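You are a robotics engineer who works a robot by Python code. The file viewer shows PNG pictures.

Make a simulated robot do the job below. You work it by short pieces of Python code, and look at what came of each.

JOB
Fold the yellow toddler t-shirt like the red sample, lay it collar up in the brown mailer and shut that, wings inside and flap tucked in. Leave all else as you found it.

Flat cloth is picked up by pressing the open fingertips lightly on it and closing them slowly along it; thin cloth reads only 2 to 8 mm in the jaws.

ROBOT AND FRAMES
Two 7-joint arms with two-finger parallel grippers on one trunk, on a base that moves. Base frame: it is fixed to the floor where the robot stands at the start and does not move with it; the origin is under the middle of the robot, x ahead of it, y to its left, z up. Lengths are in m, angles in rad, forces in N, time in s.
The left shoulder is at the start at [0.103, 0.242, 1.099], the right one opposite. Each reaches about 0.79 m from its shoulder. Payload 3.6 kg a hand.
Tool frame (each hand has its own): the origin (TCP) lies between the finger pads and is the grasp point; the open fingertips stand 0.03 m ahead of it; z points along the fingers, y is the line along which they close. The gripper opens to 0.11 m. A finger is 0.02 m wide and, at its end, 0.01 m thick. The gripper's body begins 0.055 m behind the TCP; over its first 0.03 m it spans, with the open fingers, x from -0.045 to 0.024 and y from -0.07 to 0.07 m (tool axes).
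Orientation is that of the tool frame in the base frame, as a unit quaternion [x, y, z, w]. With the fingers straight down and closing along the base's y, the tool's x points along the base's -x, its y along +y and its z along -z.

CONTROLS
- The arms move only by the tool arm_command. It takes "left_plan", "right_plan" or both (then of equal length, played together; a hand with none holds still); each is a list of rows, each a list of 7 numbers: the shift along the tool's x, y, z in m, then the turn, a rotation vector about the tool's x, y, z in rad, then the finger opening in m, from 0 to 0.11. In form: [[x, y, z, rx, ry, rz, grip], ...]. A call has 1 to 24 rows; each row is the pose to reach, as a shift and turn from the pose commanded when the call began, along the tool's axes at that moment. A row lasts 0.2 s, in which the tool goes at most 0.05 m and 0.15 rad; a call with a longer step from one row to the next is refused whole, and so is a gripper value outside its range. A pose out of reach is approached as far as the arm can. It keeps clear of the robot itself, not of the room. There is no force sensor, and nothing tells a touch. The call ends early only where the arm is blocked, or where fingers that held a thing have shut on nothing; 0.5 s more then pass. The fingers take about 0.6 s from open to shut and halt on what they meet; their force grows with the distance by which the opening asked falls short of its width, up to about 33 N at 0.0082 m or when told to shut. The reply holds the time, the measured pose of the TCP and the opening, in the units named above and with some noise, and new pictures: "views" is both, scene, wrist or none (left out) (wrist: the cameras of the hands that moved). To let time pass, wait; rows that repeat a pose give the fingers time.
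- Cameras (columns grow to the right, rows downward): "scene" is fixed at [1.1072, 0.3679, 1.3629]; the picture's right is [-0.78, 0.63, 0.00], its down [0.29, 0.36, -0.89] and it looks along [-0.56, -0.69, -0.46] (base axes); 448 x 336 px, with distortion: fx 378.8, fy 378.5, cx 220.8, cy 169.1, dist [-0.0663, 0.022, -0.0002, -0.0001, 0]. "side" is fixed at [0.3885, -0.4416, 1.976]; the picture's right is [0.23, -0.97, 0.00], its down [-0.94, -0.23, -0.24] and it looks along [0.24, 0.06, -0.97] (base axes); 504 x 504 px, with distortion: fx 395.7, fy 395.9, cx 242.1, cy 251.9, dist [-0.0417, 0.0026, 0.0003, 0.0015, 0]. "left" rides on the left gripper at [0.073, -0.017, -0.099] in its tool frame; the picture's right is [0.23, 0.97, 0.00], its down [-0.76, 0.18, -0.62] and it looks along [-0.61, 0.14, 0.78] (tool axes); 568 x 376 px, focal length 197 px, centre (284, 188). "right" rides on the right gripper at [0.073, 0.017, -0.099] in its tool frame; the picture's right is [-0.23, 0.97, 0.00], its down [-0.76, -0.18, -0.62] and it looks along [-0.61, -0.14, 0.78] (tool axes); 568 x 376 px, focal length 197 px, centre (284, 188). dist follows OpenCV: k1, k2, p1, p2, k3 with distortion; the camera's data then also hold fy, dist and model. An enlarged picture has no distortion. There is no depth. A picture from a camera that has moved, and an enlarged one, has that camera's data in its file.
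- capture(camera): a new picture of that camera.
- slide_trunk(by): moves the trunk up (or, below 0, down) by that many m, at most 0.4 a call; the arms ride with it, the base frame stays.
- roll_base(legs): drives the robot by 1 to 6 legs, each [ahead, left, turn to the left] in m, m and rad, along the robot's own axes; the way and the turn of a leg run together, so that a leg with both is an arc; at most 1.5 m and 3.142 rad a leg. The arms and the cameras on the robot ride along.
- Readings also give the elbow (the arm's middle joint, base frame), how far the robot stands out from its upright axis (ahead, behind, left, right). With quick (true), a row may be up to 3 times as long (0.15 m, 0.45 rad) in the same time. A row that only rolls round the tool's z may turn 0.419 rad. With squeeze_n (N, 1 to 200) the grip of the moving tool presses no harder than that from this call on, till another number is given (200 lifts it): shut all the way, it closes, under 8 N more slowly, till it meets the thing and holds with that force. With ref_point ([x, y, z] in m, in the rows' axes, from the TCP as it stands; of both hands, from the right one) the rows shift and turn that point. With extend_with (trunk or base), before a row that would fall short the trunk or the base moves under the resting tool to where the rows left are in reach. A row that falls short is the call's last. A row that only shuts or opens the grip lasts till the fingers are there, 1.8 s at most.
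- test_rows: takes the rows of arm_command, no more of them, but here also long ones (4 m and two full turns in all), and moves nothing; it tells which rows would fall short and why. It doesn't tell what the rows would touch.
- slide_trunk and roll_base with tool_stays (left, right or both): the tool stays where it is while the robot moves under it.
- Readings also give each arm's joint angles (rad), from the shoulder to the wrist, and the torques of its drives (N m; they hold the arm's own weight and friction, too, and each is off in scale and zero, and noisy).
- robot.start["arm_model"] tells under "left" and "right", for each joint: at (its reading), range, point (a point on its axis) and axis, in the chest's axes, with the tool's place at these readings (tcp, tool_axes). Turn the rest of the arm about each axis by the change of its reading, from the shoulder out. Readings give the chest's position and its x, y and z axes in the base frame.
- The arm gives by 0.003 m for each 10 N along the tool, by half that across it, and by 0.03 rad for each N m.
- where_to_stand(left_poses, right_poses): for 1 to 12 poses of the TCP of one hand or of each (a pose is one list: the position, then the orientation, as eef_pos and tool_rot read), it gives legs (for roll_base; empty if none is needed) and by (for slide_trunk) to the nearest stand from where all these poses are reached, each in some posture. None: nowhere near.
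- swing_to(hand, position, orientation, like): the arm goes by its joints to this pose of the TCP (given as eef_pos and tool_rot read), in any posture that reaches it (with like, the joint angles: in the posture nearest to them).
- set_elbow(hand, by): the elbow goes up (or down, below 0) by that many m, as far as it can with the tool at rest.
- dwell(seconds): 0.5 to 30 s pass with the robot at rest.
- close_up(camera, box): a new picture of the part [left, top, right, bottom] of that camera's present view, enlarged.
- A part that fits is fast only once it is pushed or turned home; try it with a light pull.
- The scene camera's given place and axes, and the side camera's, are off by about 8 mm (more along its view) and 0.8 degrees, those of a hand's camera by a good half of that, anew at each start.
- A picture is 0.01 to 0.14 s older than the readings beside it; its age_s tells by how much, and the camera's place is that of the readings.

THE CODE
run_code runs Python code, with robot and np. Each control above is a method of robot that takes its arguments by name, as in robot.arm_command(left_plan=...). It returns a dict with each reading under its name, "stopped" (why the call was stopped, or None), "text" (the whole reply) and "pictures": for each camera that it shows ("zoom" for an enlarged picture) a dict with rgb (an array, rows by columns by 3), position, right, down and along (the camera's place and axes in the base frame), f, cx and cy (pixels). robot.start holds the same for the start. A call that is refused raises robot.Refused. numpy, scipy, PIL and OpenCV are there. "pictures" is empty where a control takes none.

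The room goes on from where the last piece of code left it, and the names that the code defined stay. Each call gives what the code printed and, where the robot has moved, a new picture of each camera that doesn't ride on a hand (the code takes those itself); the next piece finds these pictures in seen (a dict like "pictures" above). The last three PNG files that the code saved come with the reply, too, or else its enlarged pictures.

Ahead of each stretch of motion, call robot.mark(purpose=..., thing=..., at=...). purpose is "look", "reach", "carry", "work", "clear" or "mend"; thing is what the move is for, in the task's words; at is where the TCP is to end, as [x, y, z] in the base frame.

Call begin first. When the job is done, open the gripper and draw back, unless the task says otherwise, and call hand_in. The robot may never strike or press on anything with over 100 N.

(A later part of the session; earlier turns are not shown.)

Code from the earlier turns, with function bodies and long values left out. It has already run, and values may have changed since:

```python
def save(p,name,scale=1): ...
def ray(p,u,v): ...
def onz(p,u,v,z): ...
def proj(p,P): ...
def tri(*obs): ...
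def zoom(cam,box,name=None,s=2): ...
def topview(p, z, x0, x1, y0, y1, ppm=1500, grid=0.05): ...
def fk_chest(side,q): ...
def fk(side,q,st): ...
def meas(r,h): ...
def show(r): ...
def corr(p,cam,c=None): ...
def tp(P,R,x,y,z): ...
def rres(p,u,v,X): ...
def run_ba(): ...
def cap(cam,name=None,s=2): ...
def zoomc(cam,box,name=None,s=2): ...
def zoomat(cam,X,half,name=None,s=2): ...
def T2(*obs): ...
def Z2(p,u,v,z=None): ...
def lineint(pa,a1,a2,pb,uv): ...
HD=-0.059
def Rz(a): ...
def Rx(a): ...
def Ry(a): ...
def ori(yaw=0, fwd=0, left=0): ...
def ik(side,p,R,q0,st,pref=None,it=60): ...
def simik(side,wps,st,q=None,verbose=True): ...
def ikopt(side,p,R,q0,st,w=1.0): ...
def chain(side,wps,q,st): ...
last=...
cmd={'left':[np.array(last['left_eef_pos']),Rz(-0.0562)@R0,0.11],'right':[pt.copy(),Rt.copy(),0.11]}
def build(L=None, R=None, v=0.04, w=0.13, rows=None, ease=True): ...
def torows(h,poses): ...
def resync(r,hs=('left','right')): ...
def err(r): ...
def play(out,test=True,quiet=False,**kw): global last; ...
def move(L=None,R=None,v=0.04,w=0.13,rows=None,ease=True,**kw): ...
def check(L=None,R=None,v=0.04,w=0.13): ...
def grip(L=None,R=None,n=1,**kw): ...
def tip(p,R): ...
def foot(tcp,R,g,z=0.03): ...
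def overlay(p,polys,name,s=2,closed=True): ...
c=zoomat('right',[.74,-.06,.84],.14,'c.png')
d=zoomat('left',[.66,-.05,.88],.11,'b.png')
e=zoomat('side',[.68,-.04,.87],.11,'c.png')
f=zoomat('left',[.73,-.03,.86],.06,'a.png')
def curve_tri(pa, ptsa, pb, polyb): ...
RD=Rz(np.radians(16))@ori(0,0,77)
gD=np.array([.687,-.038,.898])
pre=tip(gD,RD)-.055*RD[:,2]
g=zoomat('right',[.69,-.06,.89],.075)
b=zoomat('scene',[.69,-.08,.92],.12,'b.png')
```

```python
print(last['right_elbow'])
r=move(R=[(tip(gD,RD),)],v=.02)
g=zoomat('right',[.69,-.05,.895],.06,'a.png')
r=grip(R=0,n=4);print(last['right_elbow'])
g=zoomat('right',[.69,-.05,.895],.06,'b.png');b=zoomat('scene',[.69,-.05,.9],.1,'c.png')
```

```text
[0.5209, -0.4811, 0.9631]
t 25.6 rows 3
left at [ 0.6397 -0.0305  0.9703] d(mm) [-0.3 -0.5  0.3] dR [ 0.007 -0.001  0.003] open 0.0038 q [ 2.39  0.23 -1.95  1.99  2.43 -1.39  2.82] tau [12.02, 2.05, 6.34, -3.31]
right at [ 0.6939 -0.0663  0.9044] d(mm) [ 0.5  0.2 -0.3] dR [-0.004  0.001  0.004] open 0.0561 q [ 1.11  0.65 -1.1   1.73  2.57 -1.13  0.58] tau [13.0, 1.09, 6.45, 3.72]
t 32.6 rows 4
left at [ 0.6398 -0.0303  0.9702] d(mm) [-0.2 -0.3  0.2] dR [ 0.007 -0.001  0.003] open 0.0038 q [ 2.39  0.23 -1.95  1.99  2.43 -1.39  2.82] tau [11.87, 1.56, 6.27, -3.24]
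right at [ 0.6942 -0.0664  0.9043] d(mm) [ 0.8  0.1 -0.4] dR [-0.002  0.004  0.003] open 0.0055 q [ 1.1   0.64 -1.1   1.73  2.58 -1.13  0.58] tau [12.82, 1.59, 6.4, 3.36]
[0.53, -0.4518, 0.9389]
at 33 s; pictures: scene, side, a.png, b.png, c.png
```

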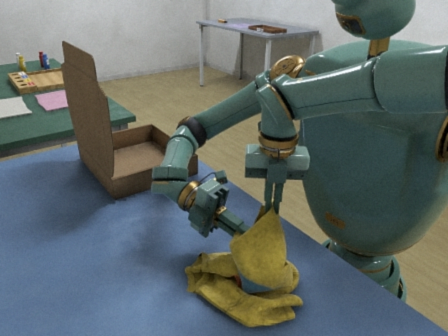

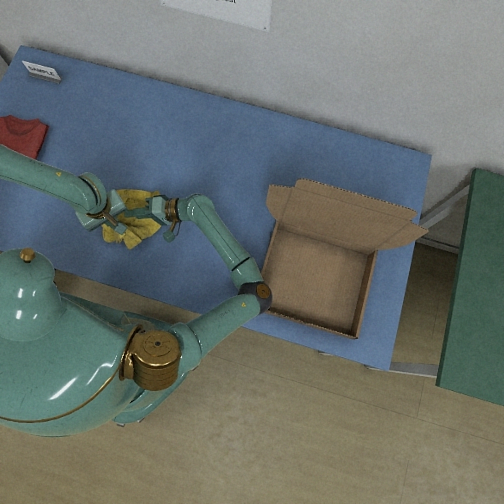

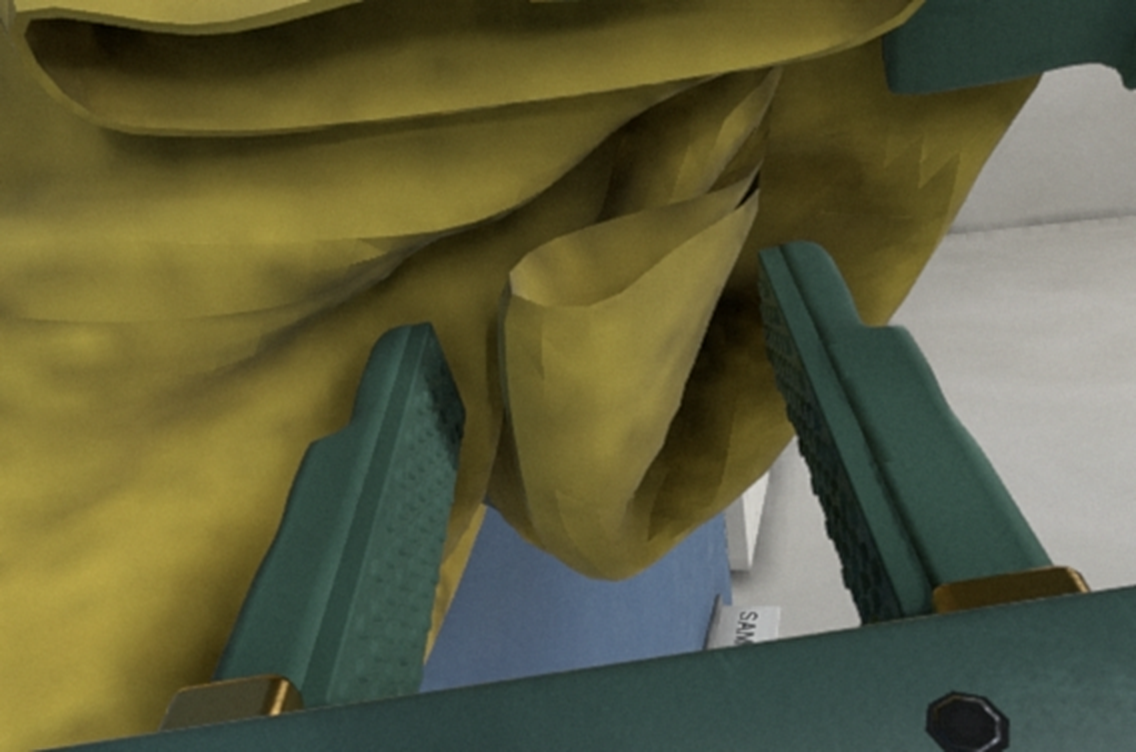

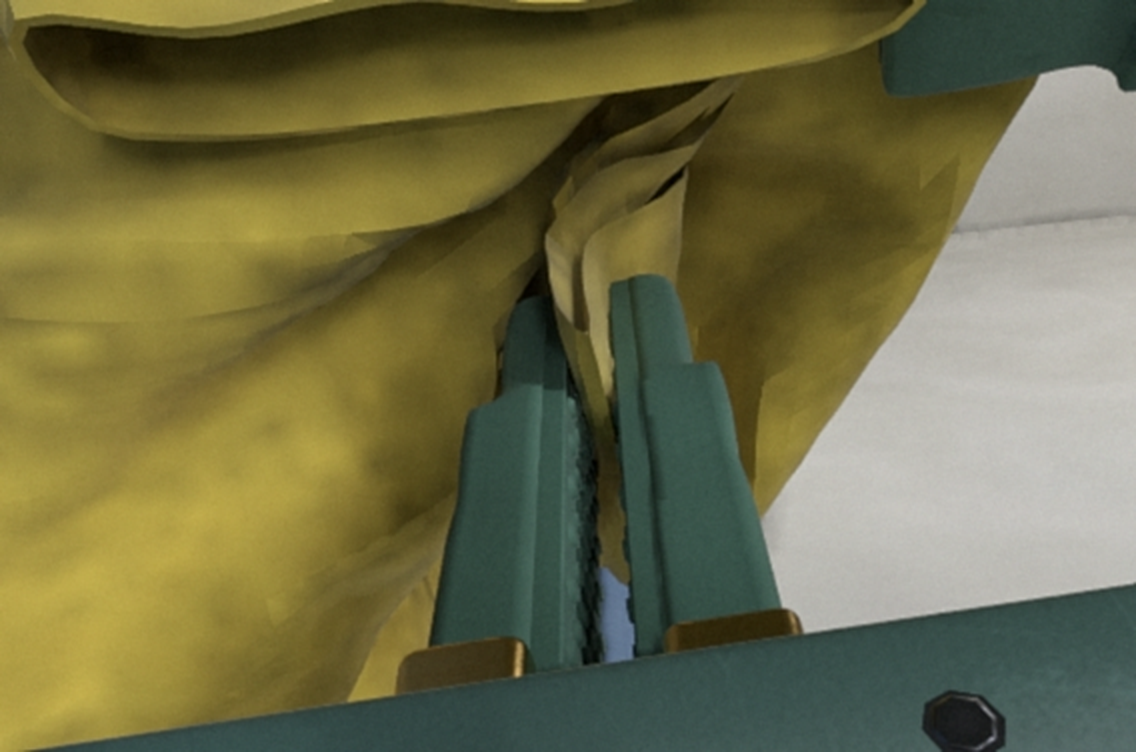

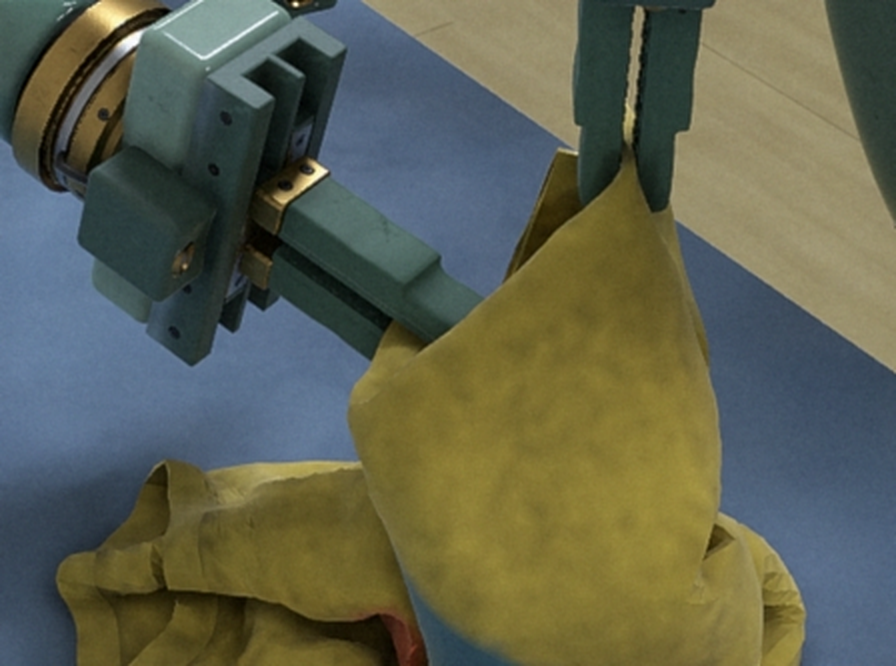

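```python
def TF(x,y,z):  # table-aligned frame about the robot's middle line: x as base x at y=0, y offset along the table
    return np.array([x,0,0])+Rz(HD)@np.array([0,y,0])+[0,0,z]
def hang(s,roll,inw,fw=0): # s=+1 left, -1 right
    return Rz(HD)@Rz(np.radians(s*fw))@Ry(np.radians(roll))@Rz(-HD)@ori(0,0,-s*inw)
yc=-0.03
for s,h in((1,'left'),(-1,'right')):
    print(h);W=[]
    for x,z,dy,roll,inw,fw in[(.68,1.05,.07,20,55,0),(.70,1.26,.10,60,80,15),(.9,1.24,.12,60,80,25),(.95,1.22,.12,50,80,40),(.75,1.02,.12,40,70,10),(.57,.83,.12,0,40,0),(.57,.83,.12,0,30,-25)]:
        R=hang(s,roll,inw,fw);W.append((tip(TF(x,yc+s*dy,z),R),R))
    chain(h,W,np.array(last[h+'_joint angles']),last)
```

```text
left
   [0.69 0.06 1.07] q [ 1.34  0.81 -0.72  1.95  2.63 -1.67  1.8 ] err 0.000 elbow [0.58 0.41 1.02]
   [0.7  0.1  1.26] q [ 1.51  0.92 -0.51  1.93  2.62 -1.19  2.56] err 0.000 elbow [0.57 0.44 1.06]
   [0.9  0.12 1.24] q [ 1.58  0.47 -0.33  1.16  2.34 -1.63  2.43] err 0.000 elbow [0.64 0.33 1.06]
   [0.94 0.12 1.22] q [ 1.54  0.51 -0.43  1.26  2.02 -1.31  2.28] err 0.000 elbow [0.64 0.33 1.05]
   [0.76 0.12 1.03] q [ 0.94  0.69 -0.31  1.73  2.6  -1.73  1.93] err 0.000 elbow [0.55 0.39 0.93]
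   [0.58 0.11 0.85] q [ 0.78  1.22 -0.91  2.48  1.78 -1.16  1.36] err 0.000 elbow [0.45 0.49 1.  ]
   [0.58 0.1  0.86] q [ 1.27  1.06 -1.28  2.36  2.05 -1.48  1.19] err 0.000 elbow [0.53 0.46 1.02]
right
   [ 0.68 -0.12  1.07] q [ 1.39  0.72 -0.79  1.95  2.52 -1.58  1.84] err 0.000 elbow [ 0.55 -0.48  1.02]
   [ 0.69 -0.16  1.26] q [ 1.64  0.9  -0.71  1.97  2.53 -1.    2.54] err 0.000 elbow [ 0.52 -0.52  1.09]
   [ 0.88 -0.18  1.24] q [ 1.59  0.43 -0.48  1.25  2.25 -1.41  2.41] err 0.000 elbow [ 0.61 -0.41  1.06]
   [ 0.92 -0.17  1.22] q [ 1.63  0.51 -0.71  1.32  1.96 -1.03  2.32] err 0.000 elbow [ 0.6  -0.42  1.07]
   [ 0.74 -0.18  1.03] q [ 0.98  0.63 -0.4   1.79  2.47 -1.6   1.94] err 0.000 elbow [ 0.51 -0.46  0.93]
   [ 0.56 -0.17  0.85] q [ 0.91  1.12 -1.05  2.49  1.68 -1.18  1.51] err 0.001 elbow [ 0.42 -0.55  0.98]
   [ 0.57 -0.16  0.86] q [ 1.3   0.95 -1.33  2.35  2.   -1.47  1.3 ] err 0.000 elbow [ 0.5  -0.52  1.01]
at 33 s; pictures: none, as the robot has not moved
```

```python
RLh,RRh=hang(1,60,80,15),hang(-1,60,80,15)
pLh,pRh=tip(TF(.72,yc+.10,1.27),RLh),tip(TF(.72,yc-.10,1.27),RRh)
robot.mark(purpose='work',thing='yellow toddler t-shirt',at=pLh.tolist())
r=robot.slide_trunk(by=0.10);last=r;print(r['text']);err(r)
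resync(r)
RL1,RR1=hang(1,15,40,0)@Rz(-.35),hang(-1,20,75,8)
check(L=[(tip(TF(.68,yc+.08,1.12),RL1),RL1),(pLh,RLh)],R=[(tip(TF(.70,yc-.07,1.10),RR1),RR1),(pRh,RRh)])
```

```text
t: 34.4
left_eef_pos: [0.6408, -0.0298, 1.0692]
left_tool_rot: [-0.399, 0.917, 0.003, 0.001]
left_opening: 0.0038
left_joint angles: [2.337, 0.182, -2.07, 1.862, 2.498, -1.314, 2.628]
left_joint torques: [12.41, 1.56, 6.51, -3.32, -0.08, 0.21, 0.03]
left_elbow: [0.581, 0.2281, 1.3751]
right_eef_pos: [0.6942, -0.0662, 1.003]
right_tool_rot: [-0.085, 0.779, 0.618, -0.068]
right_opening: 0.0055
right_joint angles: [0.934, 0.515, -0.911, 1.566, 2.522, -1.346, 0.675]
right_joint torques: [13.96, 1.17, 5.77, 4.12, 0.82, 0.44, -0.06]
right_elbow: [0.501, -0.4169, 1.0171]
trunk travel left (down, up): [-0.317, 0.446]
robot x, y, heading: [0.2418, -0.0237, -0.059]
stands out: [0.57, 0.29, 0.34, 0.46]
chest position: [0.2883, -0.0292, 1.2039]
chest axes: [[0.9895, -0.0557, -0.1334], [0.0562, 0.9984, 0.0], [0.1332, -0.0075, 0.9911]]
left at [ 0.6408 -0.0298  1.0692] d(mm) [ 0.8  0.2 99.2] dR [0.006 0.001 0.007] open 0.0038 q [ 2.34  0.18 -2.07  1.86  2.5  -1.31  2.63] tau [12.41, 1.56, 6.51, -3.32]
right at [ 0.6942 -0.0662  1.003 ] d(mm) [ 0.8  0.3 98.3] dR [-0.003  0.    -0.002] open 0.0055 q [ 0.93  0.52 -0.91  1.57  2.52 -1.35  0.68] tau [13.96, 1.17, 5.77, 4.12]
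15 rows: every row is in reach
at 35 s; pictures: scene, side
```

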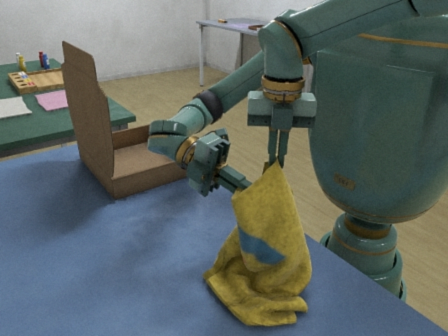

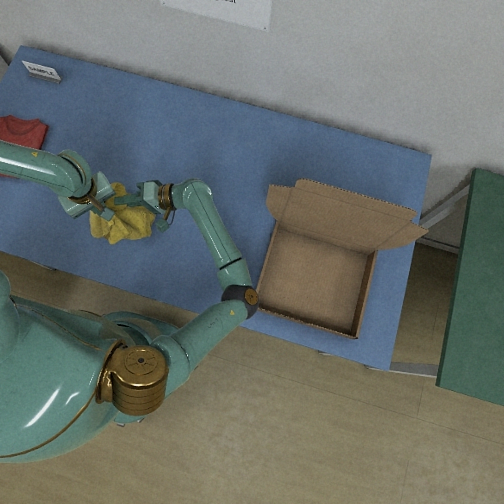

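```python
r=move(L=[(tip(TF(.68,yc+.08,1.12),RL1),RL1),(pLh,RLh)],R=[(tip(TF(.70,yc-.07,1.10),RR1),RR1),(pRh,RRh)])
print(last['right_elbow'],last['left_elbow'])
b=zoomc('scene',[130,0,400,336],'a.png');pl=cap('left','b.png');pr=cap('right','c.png')
```

```text
t 38.9 rows 15
left at [0.721  0.0932 1.2716] d(mm) [-1.6 -6.5 -1. ] dR [ 0.004 -0.004 -0.008] open 0.0032 q [ 1.35  0.99 -0.81  1.85  2.75 -1.04  2.08] tau [12.73, 9.01, 10.86, -4.45]
right at [ 0.706  -0.1537  1.2739] d(mm) [-1.3  5.5  1.3] dR [0.005 0.    0.015] open 0.004 q [ 1.39  0.9  -0.86  1.89  2.61 -0.92  2.15] tau [11.78, 8.95, 8.77, -3.76]
[0.487, -0.513, 1.1549] [0.5181, 0.45, 1.1549]
at 41 s; pictures: scene, side, a.png, b.png, c.png
```

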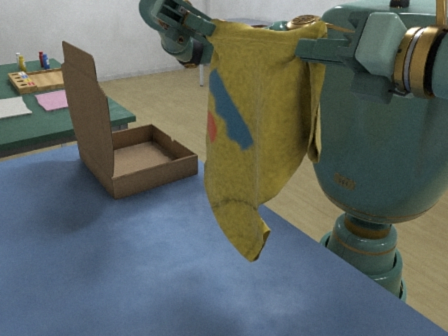

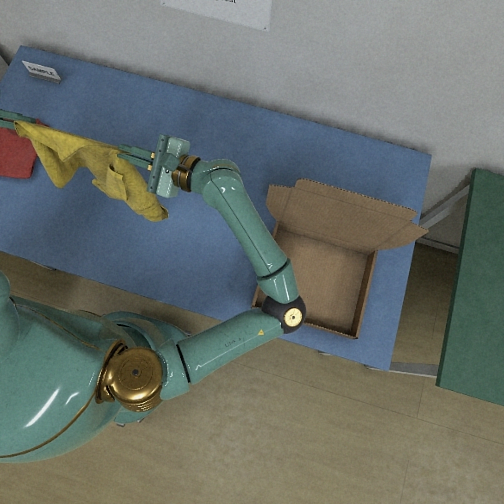

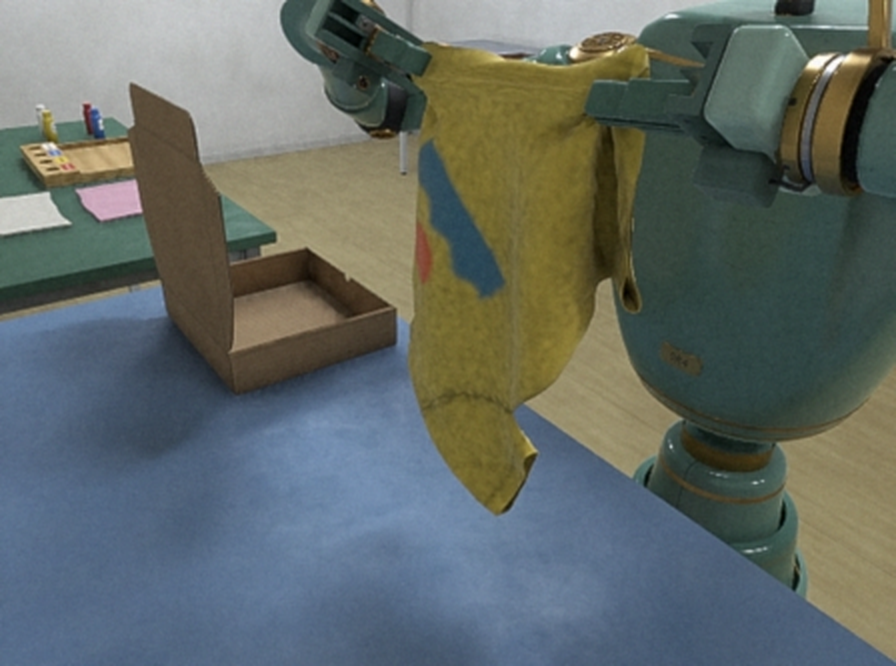

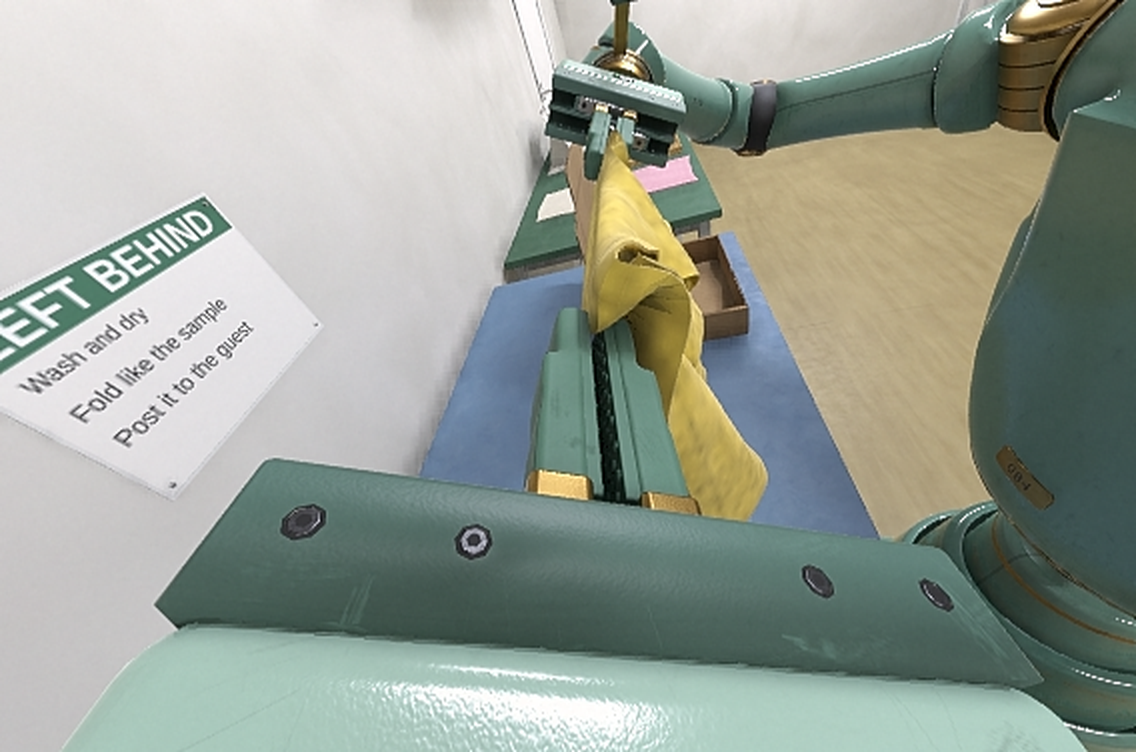

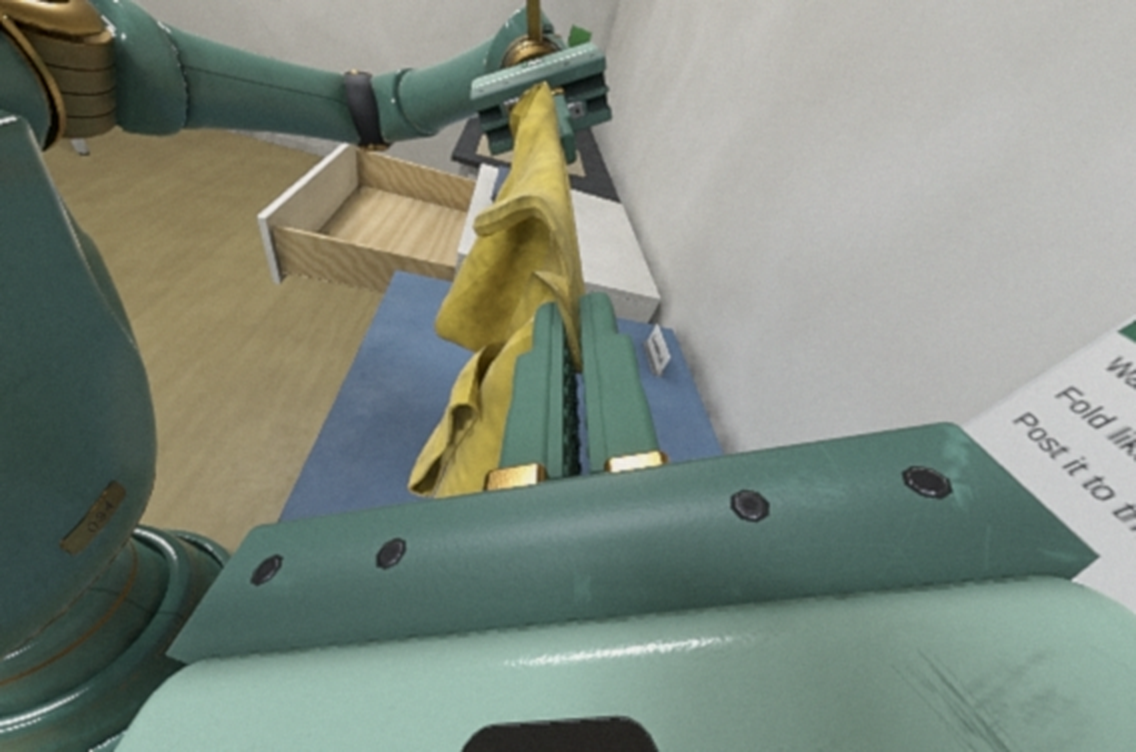

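```python
robot.mark(purpose='mend',thing='yellow toddler t-shirt',at=(pLh+[0,-.009,0]).tolist())
r=move(L=[(pLh+[0,-.009,0],)],R=[(pRh+[0,.009,0],)],rows=1)
a=zoomc('side',[0,95,180,245],'a.png');b=zoomc('scene',[180,5,340,140],'b.png');c=zoomc('scene',[180,135,340,270],'c.png')
```

```text
t 42.0 rows 1
left at [0.7219 0.0883 1.2726] d(mm) [-0.7 -2.4 -0. ] dR [ 0.002 -0.006 -0.005] open 0.0032 q [ 1.32  0.96 -0.77  1.86  2.7  -1.04  2.12] tau [11.9, 5.65, 8.96, -1.89]
right at [ 0.7066 -0.1487  1.2744] d(mm) [-0.7  1.5  1.8] dR [0.004 0.001 0.009] open 0.004 q [ 1.4   0.89 -0.87  1.9   2.58 -0.9   2.16] tau [12.78, 5.7, 7.93, -1.4]
at 44 s; pictures: scene, side, a.png, b.png, c.png
```

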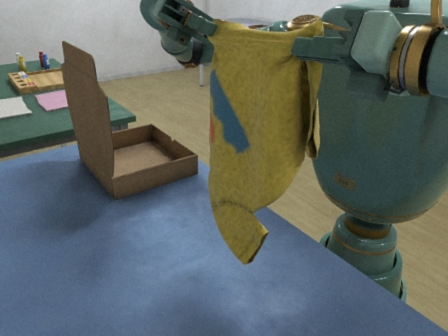

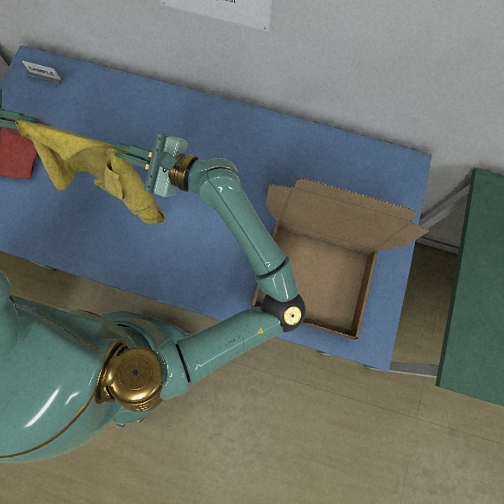

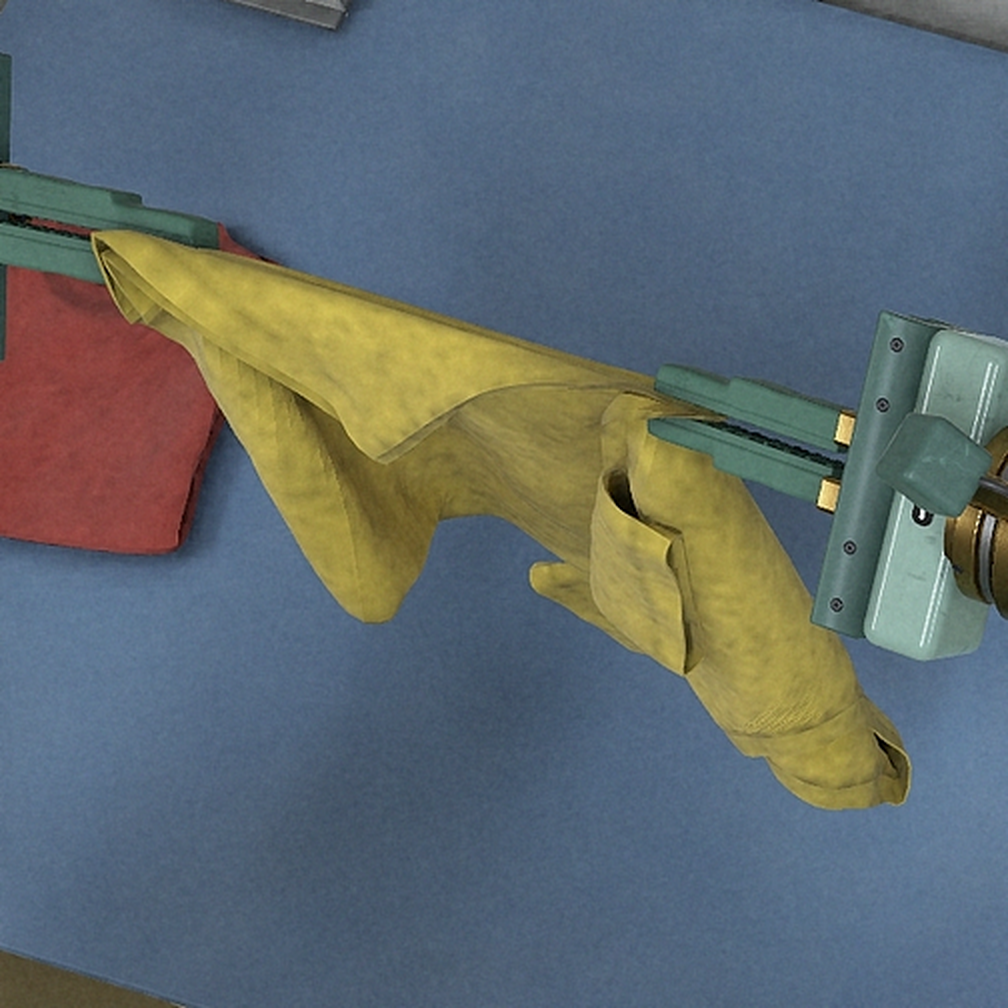

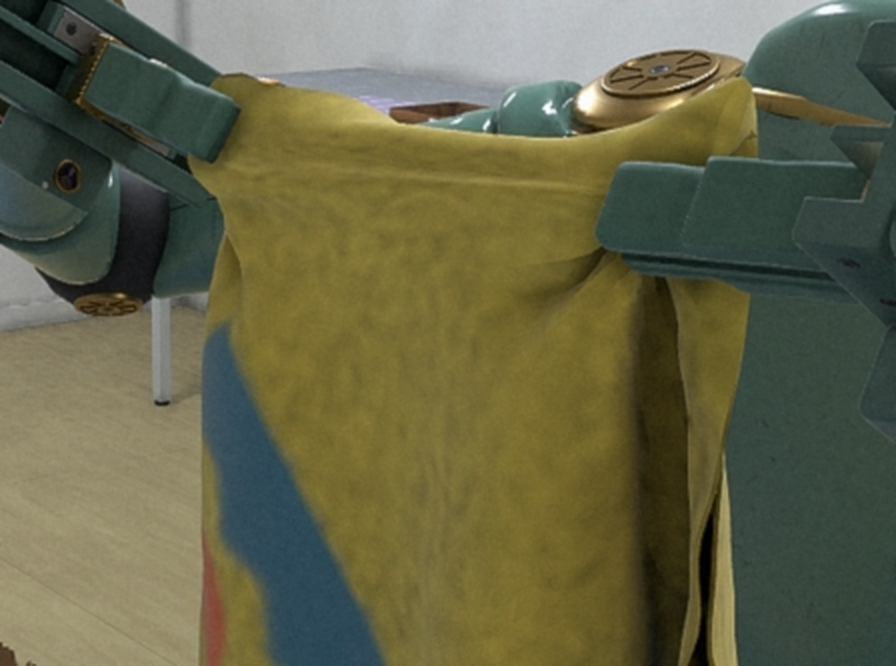

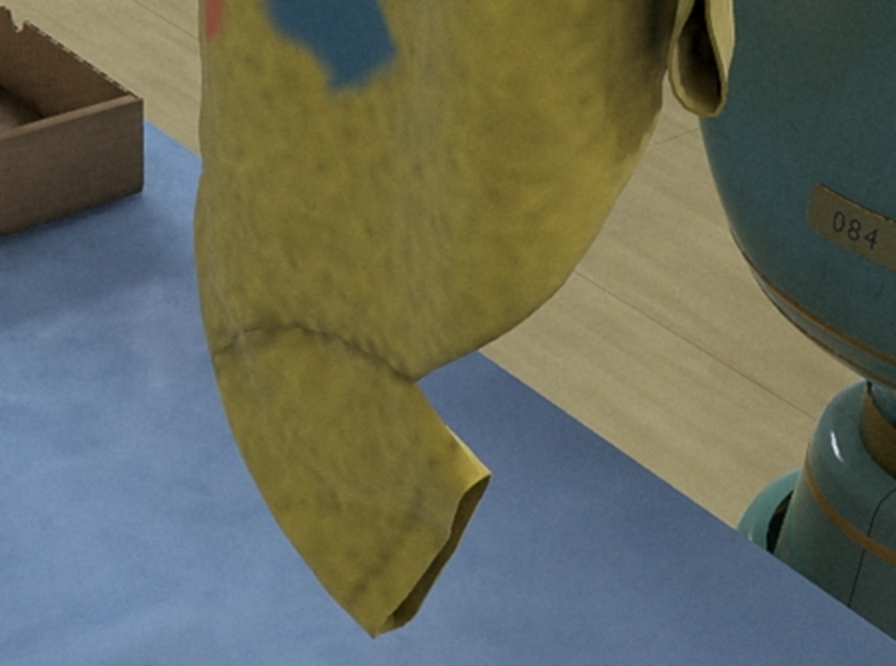

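```python
zl=zoomc('left',[240,50,420,270],'a.png');zr=zoomc('right',[180,30,340,260],'b.png');a2=zoomc('side',[5,105,110,205],'c.png')
```

```text
at 45 s; pictures: a.png, b.png, c.png
```

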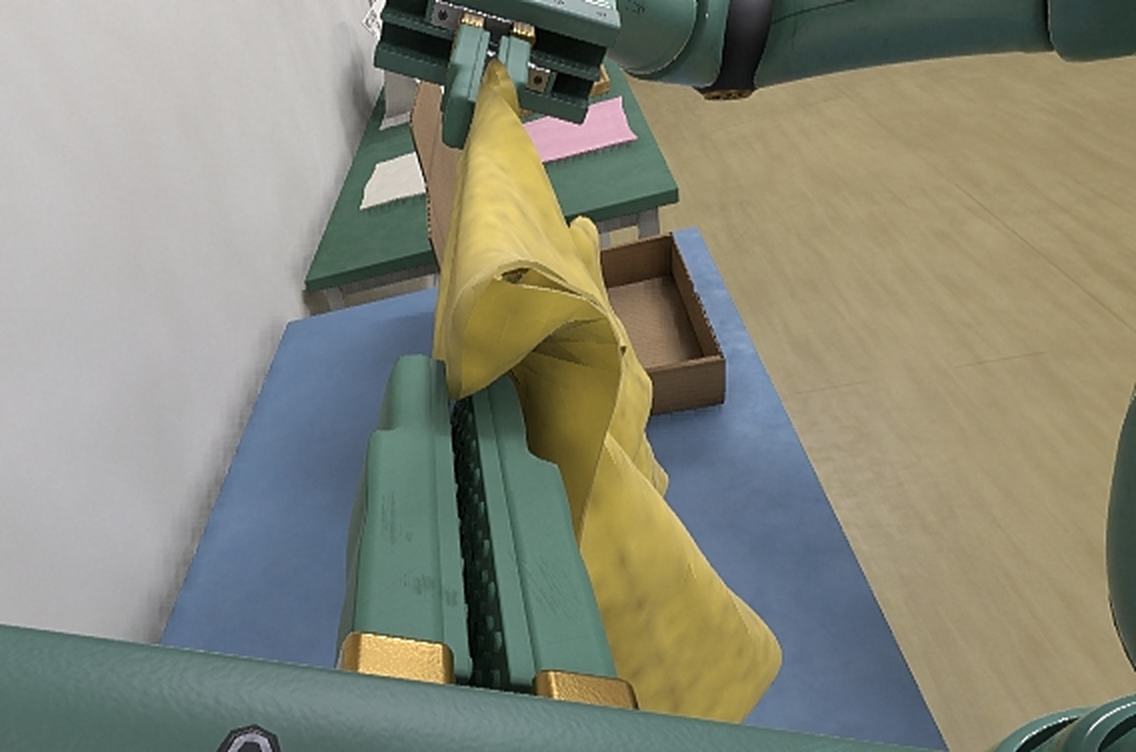

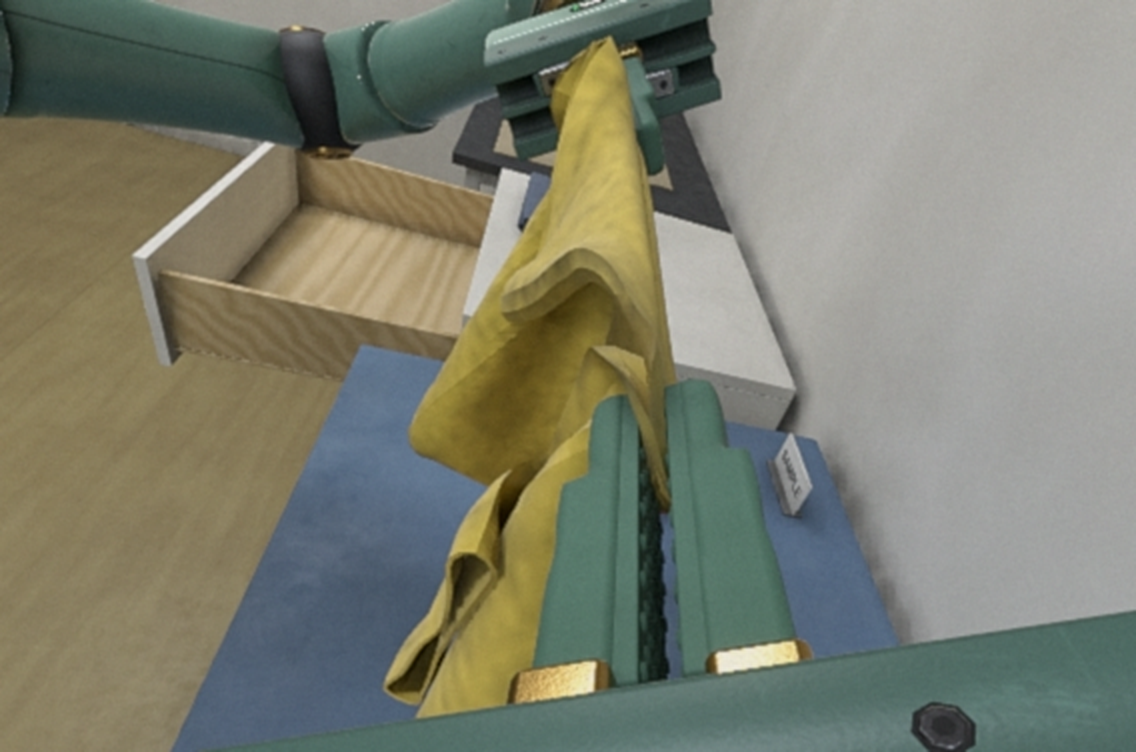

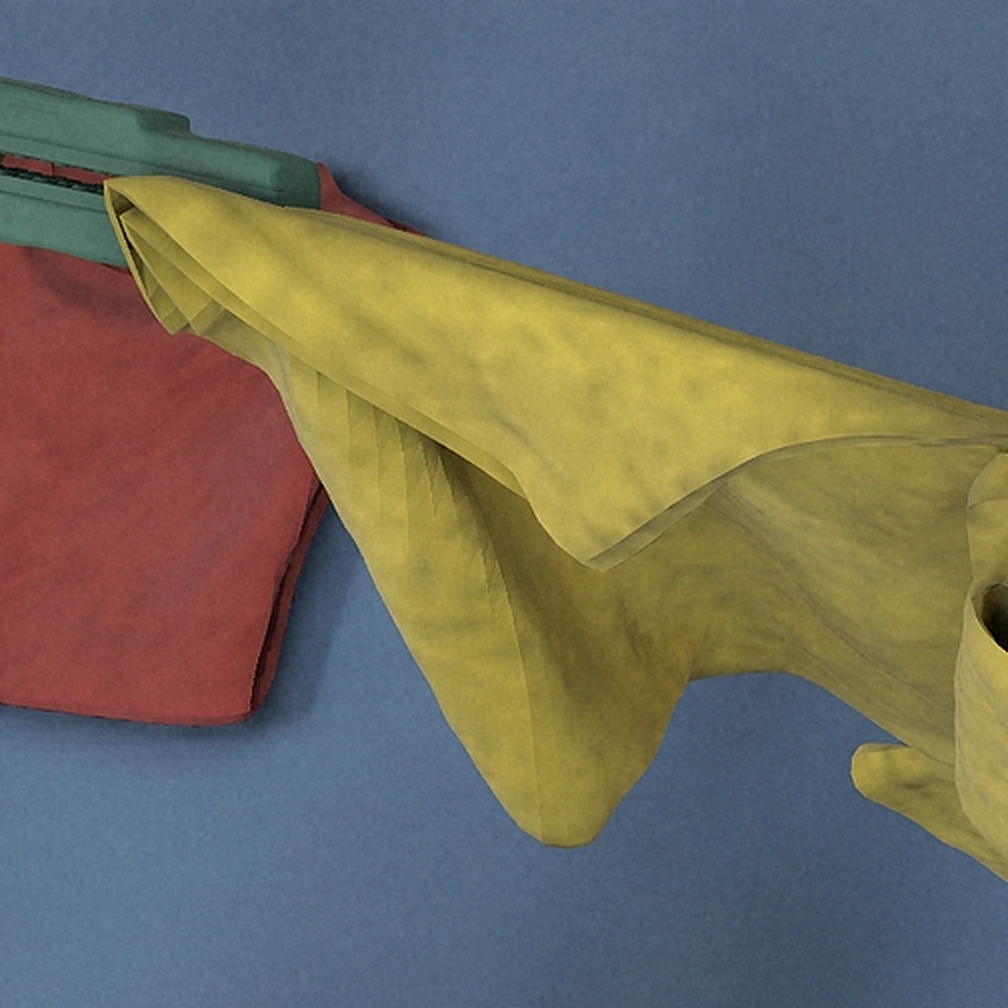

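```python
print('H2',T2((a,378,620),(c,705,110),(zr,415,440)))
print('H1',T2((a,381,461),(zr,505,305)))
print('low sleeve inner',T2((a,535,572),(c,488,474)))
print('up sleeve',T2((a,686,672),(zr,388,690)),T2((a,615,475),(zr,505,472)))
print('Ltip',cmd['left'][0]+.03*cmd['left'][1][:,2],'Rtip',cmd['right'][0]+.03*cmd['right'][1][:,2])
def onx(p,u,v,x):
    o,d=ray(p,u/2,v/2);return (o+d*(x-o[0])/d[0]).round(3)
for x in(.68,.72):
    print(x,'armpit',onx(c,418,380,x),'shoulder',onx(c,213,355,x),'tip',onx(c,375,636,x))
for z in(.95,1.0,1.05): print('collar',Z2(a,900,790,z),Z2(a,760,755,z))
a3=zoomc('side',[85,155,175,245],'a.png')
```

```text
H2 (array([0.6526, 0.0558, 1.1013]), [0.0084, 0.0059, 0.0119])
H1 (array([ 0.6788, -0.0053,  1.2327]), [0.0021, 0.0021])
low sleeve inner (array([0.7328, 0.0469, 0.9819]), [0.0006, 0.0006])
up sleeve (array([ 0.6555, -0.0999,  1.1246]), [0.0001, 0.0001]) (array([ 0.6856, -0.0984,  1.2377]), [0.0039, 0.0039])
Ltip [0.7241276 0.0608782 1.27     ] Rtip [ 0.71233445 -0.1207738   1.27      ]
0.68 armpit [ 0.68  -0.038  0.951] shoulder [ 0.68  -0.166  0.895] tip [ 0.68  -0.053  0.811]
0.72 armpit [0.72  0.    0.989] shoulder [ 0.72  -0.115  0.938] tip [ 0.72  -0.013  0.862]
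collar [ 0.6739 -0.153   0.95  ] [ 0.6755 -0.0793  0.95  ]
collar [ 0.6602 -0.1671  1.    ] [ 0.6617 -0.097   1.    ]
collar [ 0.6464 -0.1812  1.05  ] [ 0.6479 -0.1147  1.05  ]
at 45 s; pictures: a.png
```

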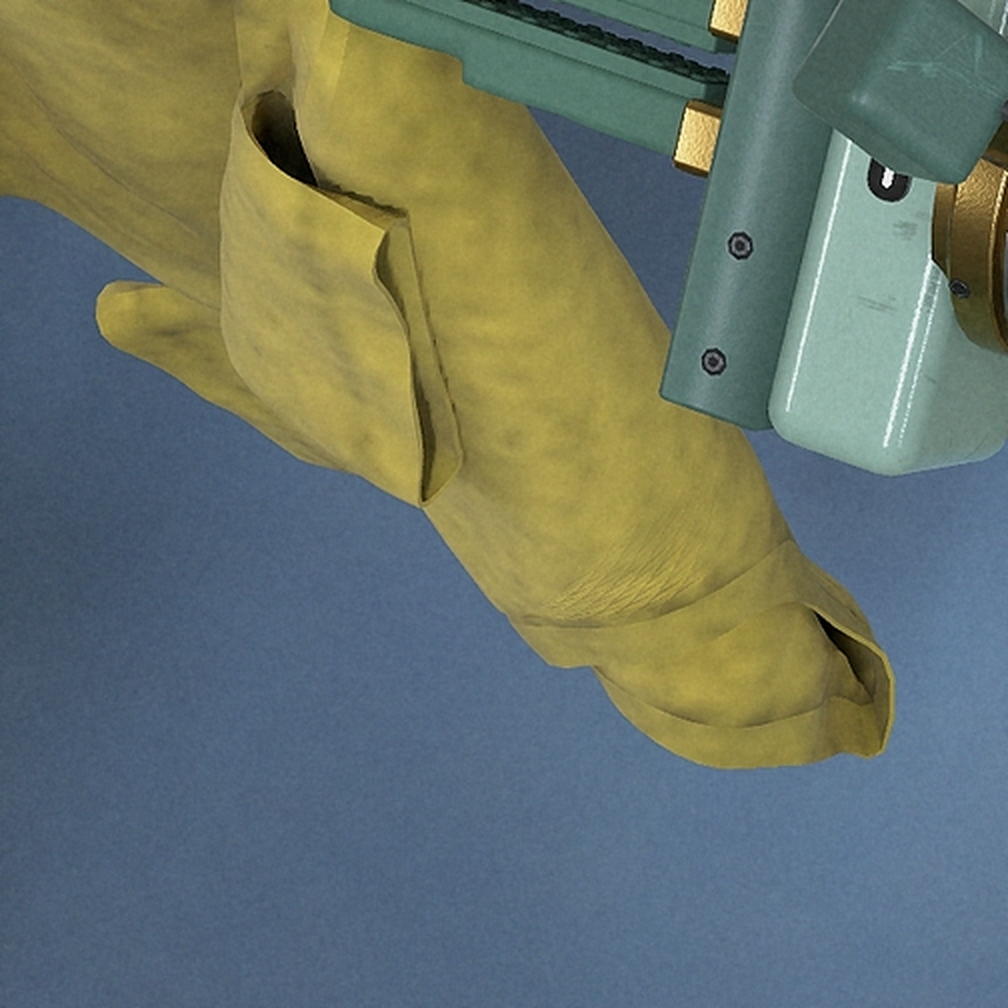

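```python
import time
Rr=hang(-1,60,70,25);pr_=tip(TF(.72,-.14,1.06),Rr)
p0,R0r,_=cmd['right']
W=[(p0-.015*R0r[:,2]+[0,.015,0],None,.04),(p0-.06*R0r[:,2]+[0,0,-.03],None,.05),(pr_,Rr,.05)]
check(R=W)
robot.mark(purpose='reach',thing='yellow toddler t-shirt',at=pr_.tolist())
r=grip(R=.04)
r=move(R=W[1:]);print(last['right_elbow'])
a=zoomc('side',[0,95,180,245],'a.png');b=zoomc('scene',[190,20,400,320],'b.png');pr=cap('right','c.png')
```

```text
7 rows: every row is in reach
t 45.5 rows 1
left at [0.7225 0.0909 1.2732] d(mm) [-0.1  0.2  0.6] dR [-0.001 -0.003 -0.003] open 0.0032 q [ 1.32  0.97 -0.77  1.85  2.71 -1.05  2.12] tau [12.89, 1.58, 7.3, 0.03]
right at [ 0.7069 -0.1513  1.2737] d(mm) [-0.4 -1.1  1.1] dR [ 0.005  0.002 -0.003] open 0.0399 q [ 1.4   0.9  -0.87  1.9   2.58 -0.9   2.16] tau [12.98, 1.59, 6.74, 0.57]
t 47.8 rows 7
left at [0.7221 0.0904 1.2735] d(mm) [-0.5 -0.3  0.9] dR [-0.001 -0.003 -0.003] open 0.0032 q [ 1.32  0.97 -0.77  1.85  2.71 -1.05  2.12] tau [11.67, 2.37, 7.28, 0.17]
right at [ 0.7062 -0.1692  1.066 ] d(mm) [ 0.  -0.4  0.9] dR [0.001 0.003 0.005] open 0.05 q [ 0.79  0.86 -0.69  1.89  2.43 -0.98  1.84] tau [11.75, 5.14, 6.07, 3.55]
[0.431, -0.5039, 1.043]
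at 50 s; pictures: scene, side, a.png, b.png, c.png
```

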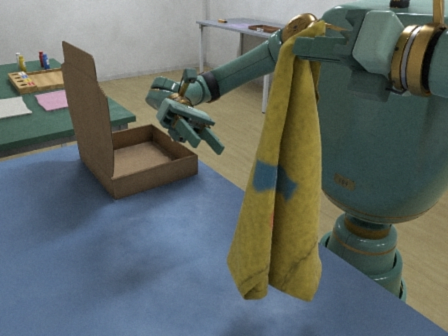

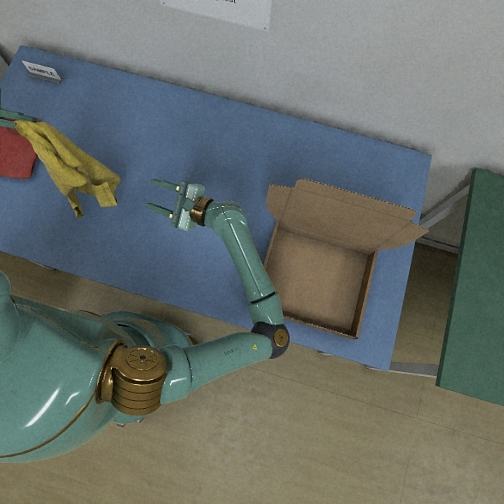

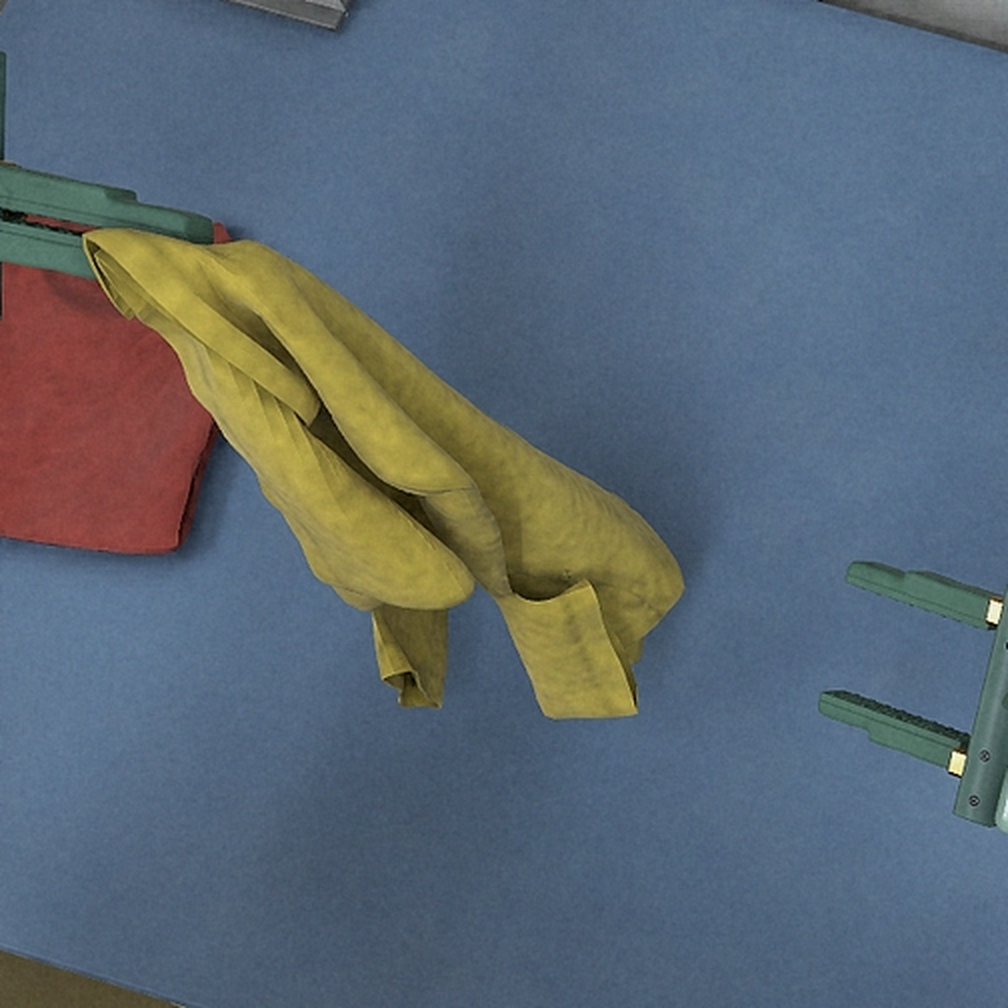

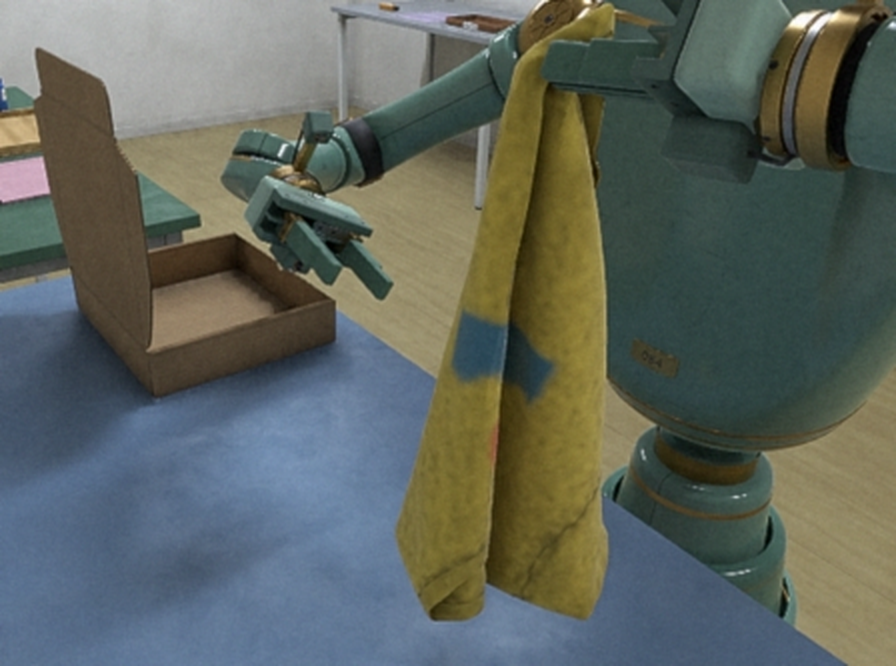

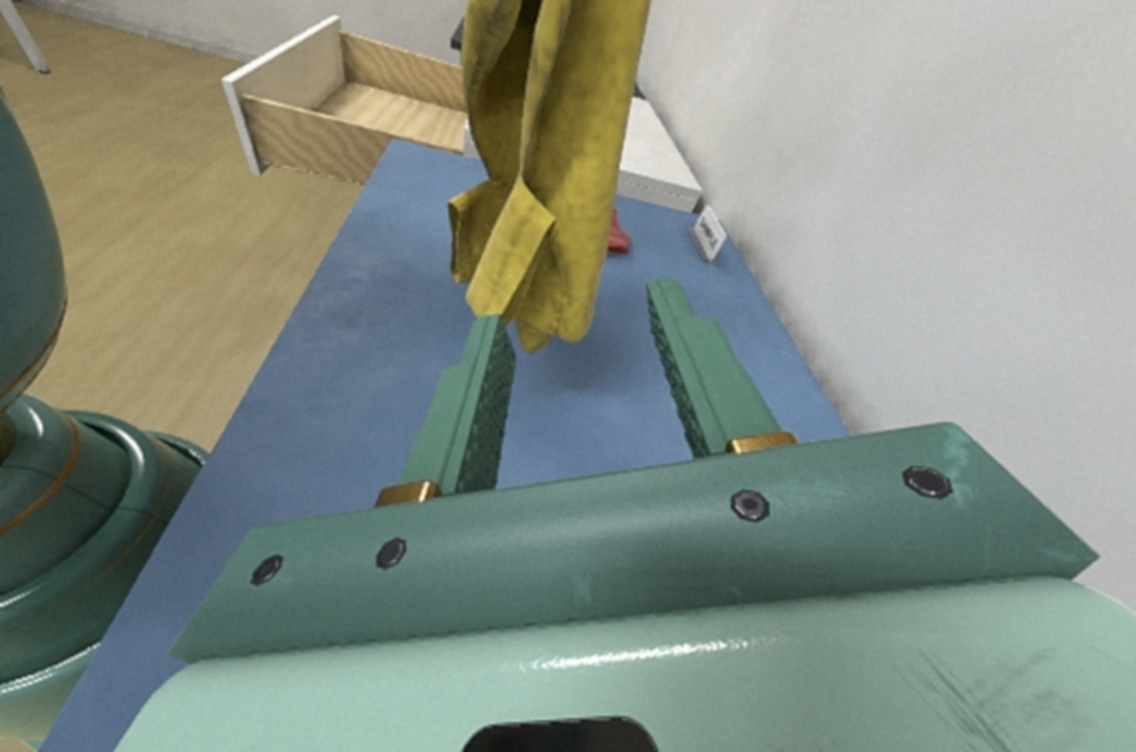

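```python
zr=zoomc('right',[205,80,325,185],'a.png');a=zoomc('side',[50,150,135,235],'b.png');b=zoomc('scene',[215,215,335,310],'c.png')
```

```text
at 55 s; pictures: a.png, b.png, c.png
```

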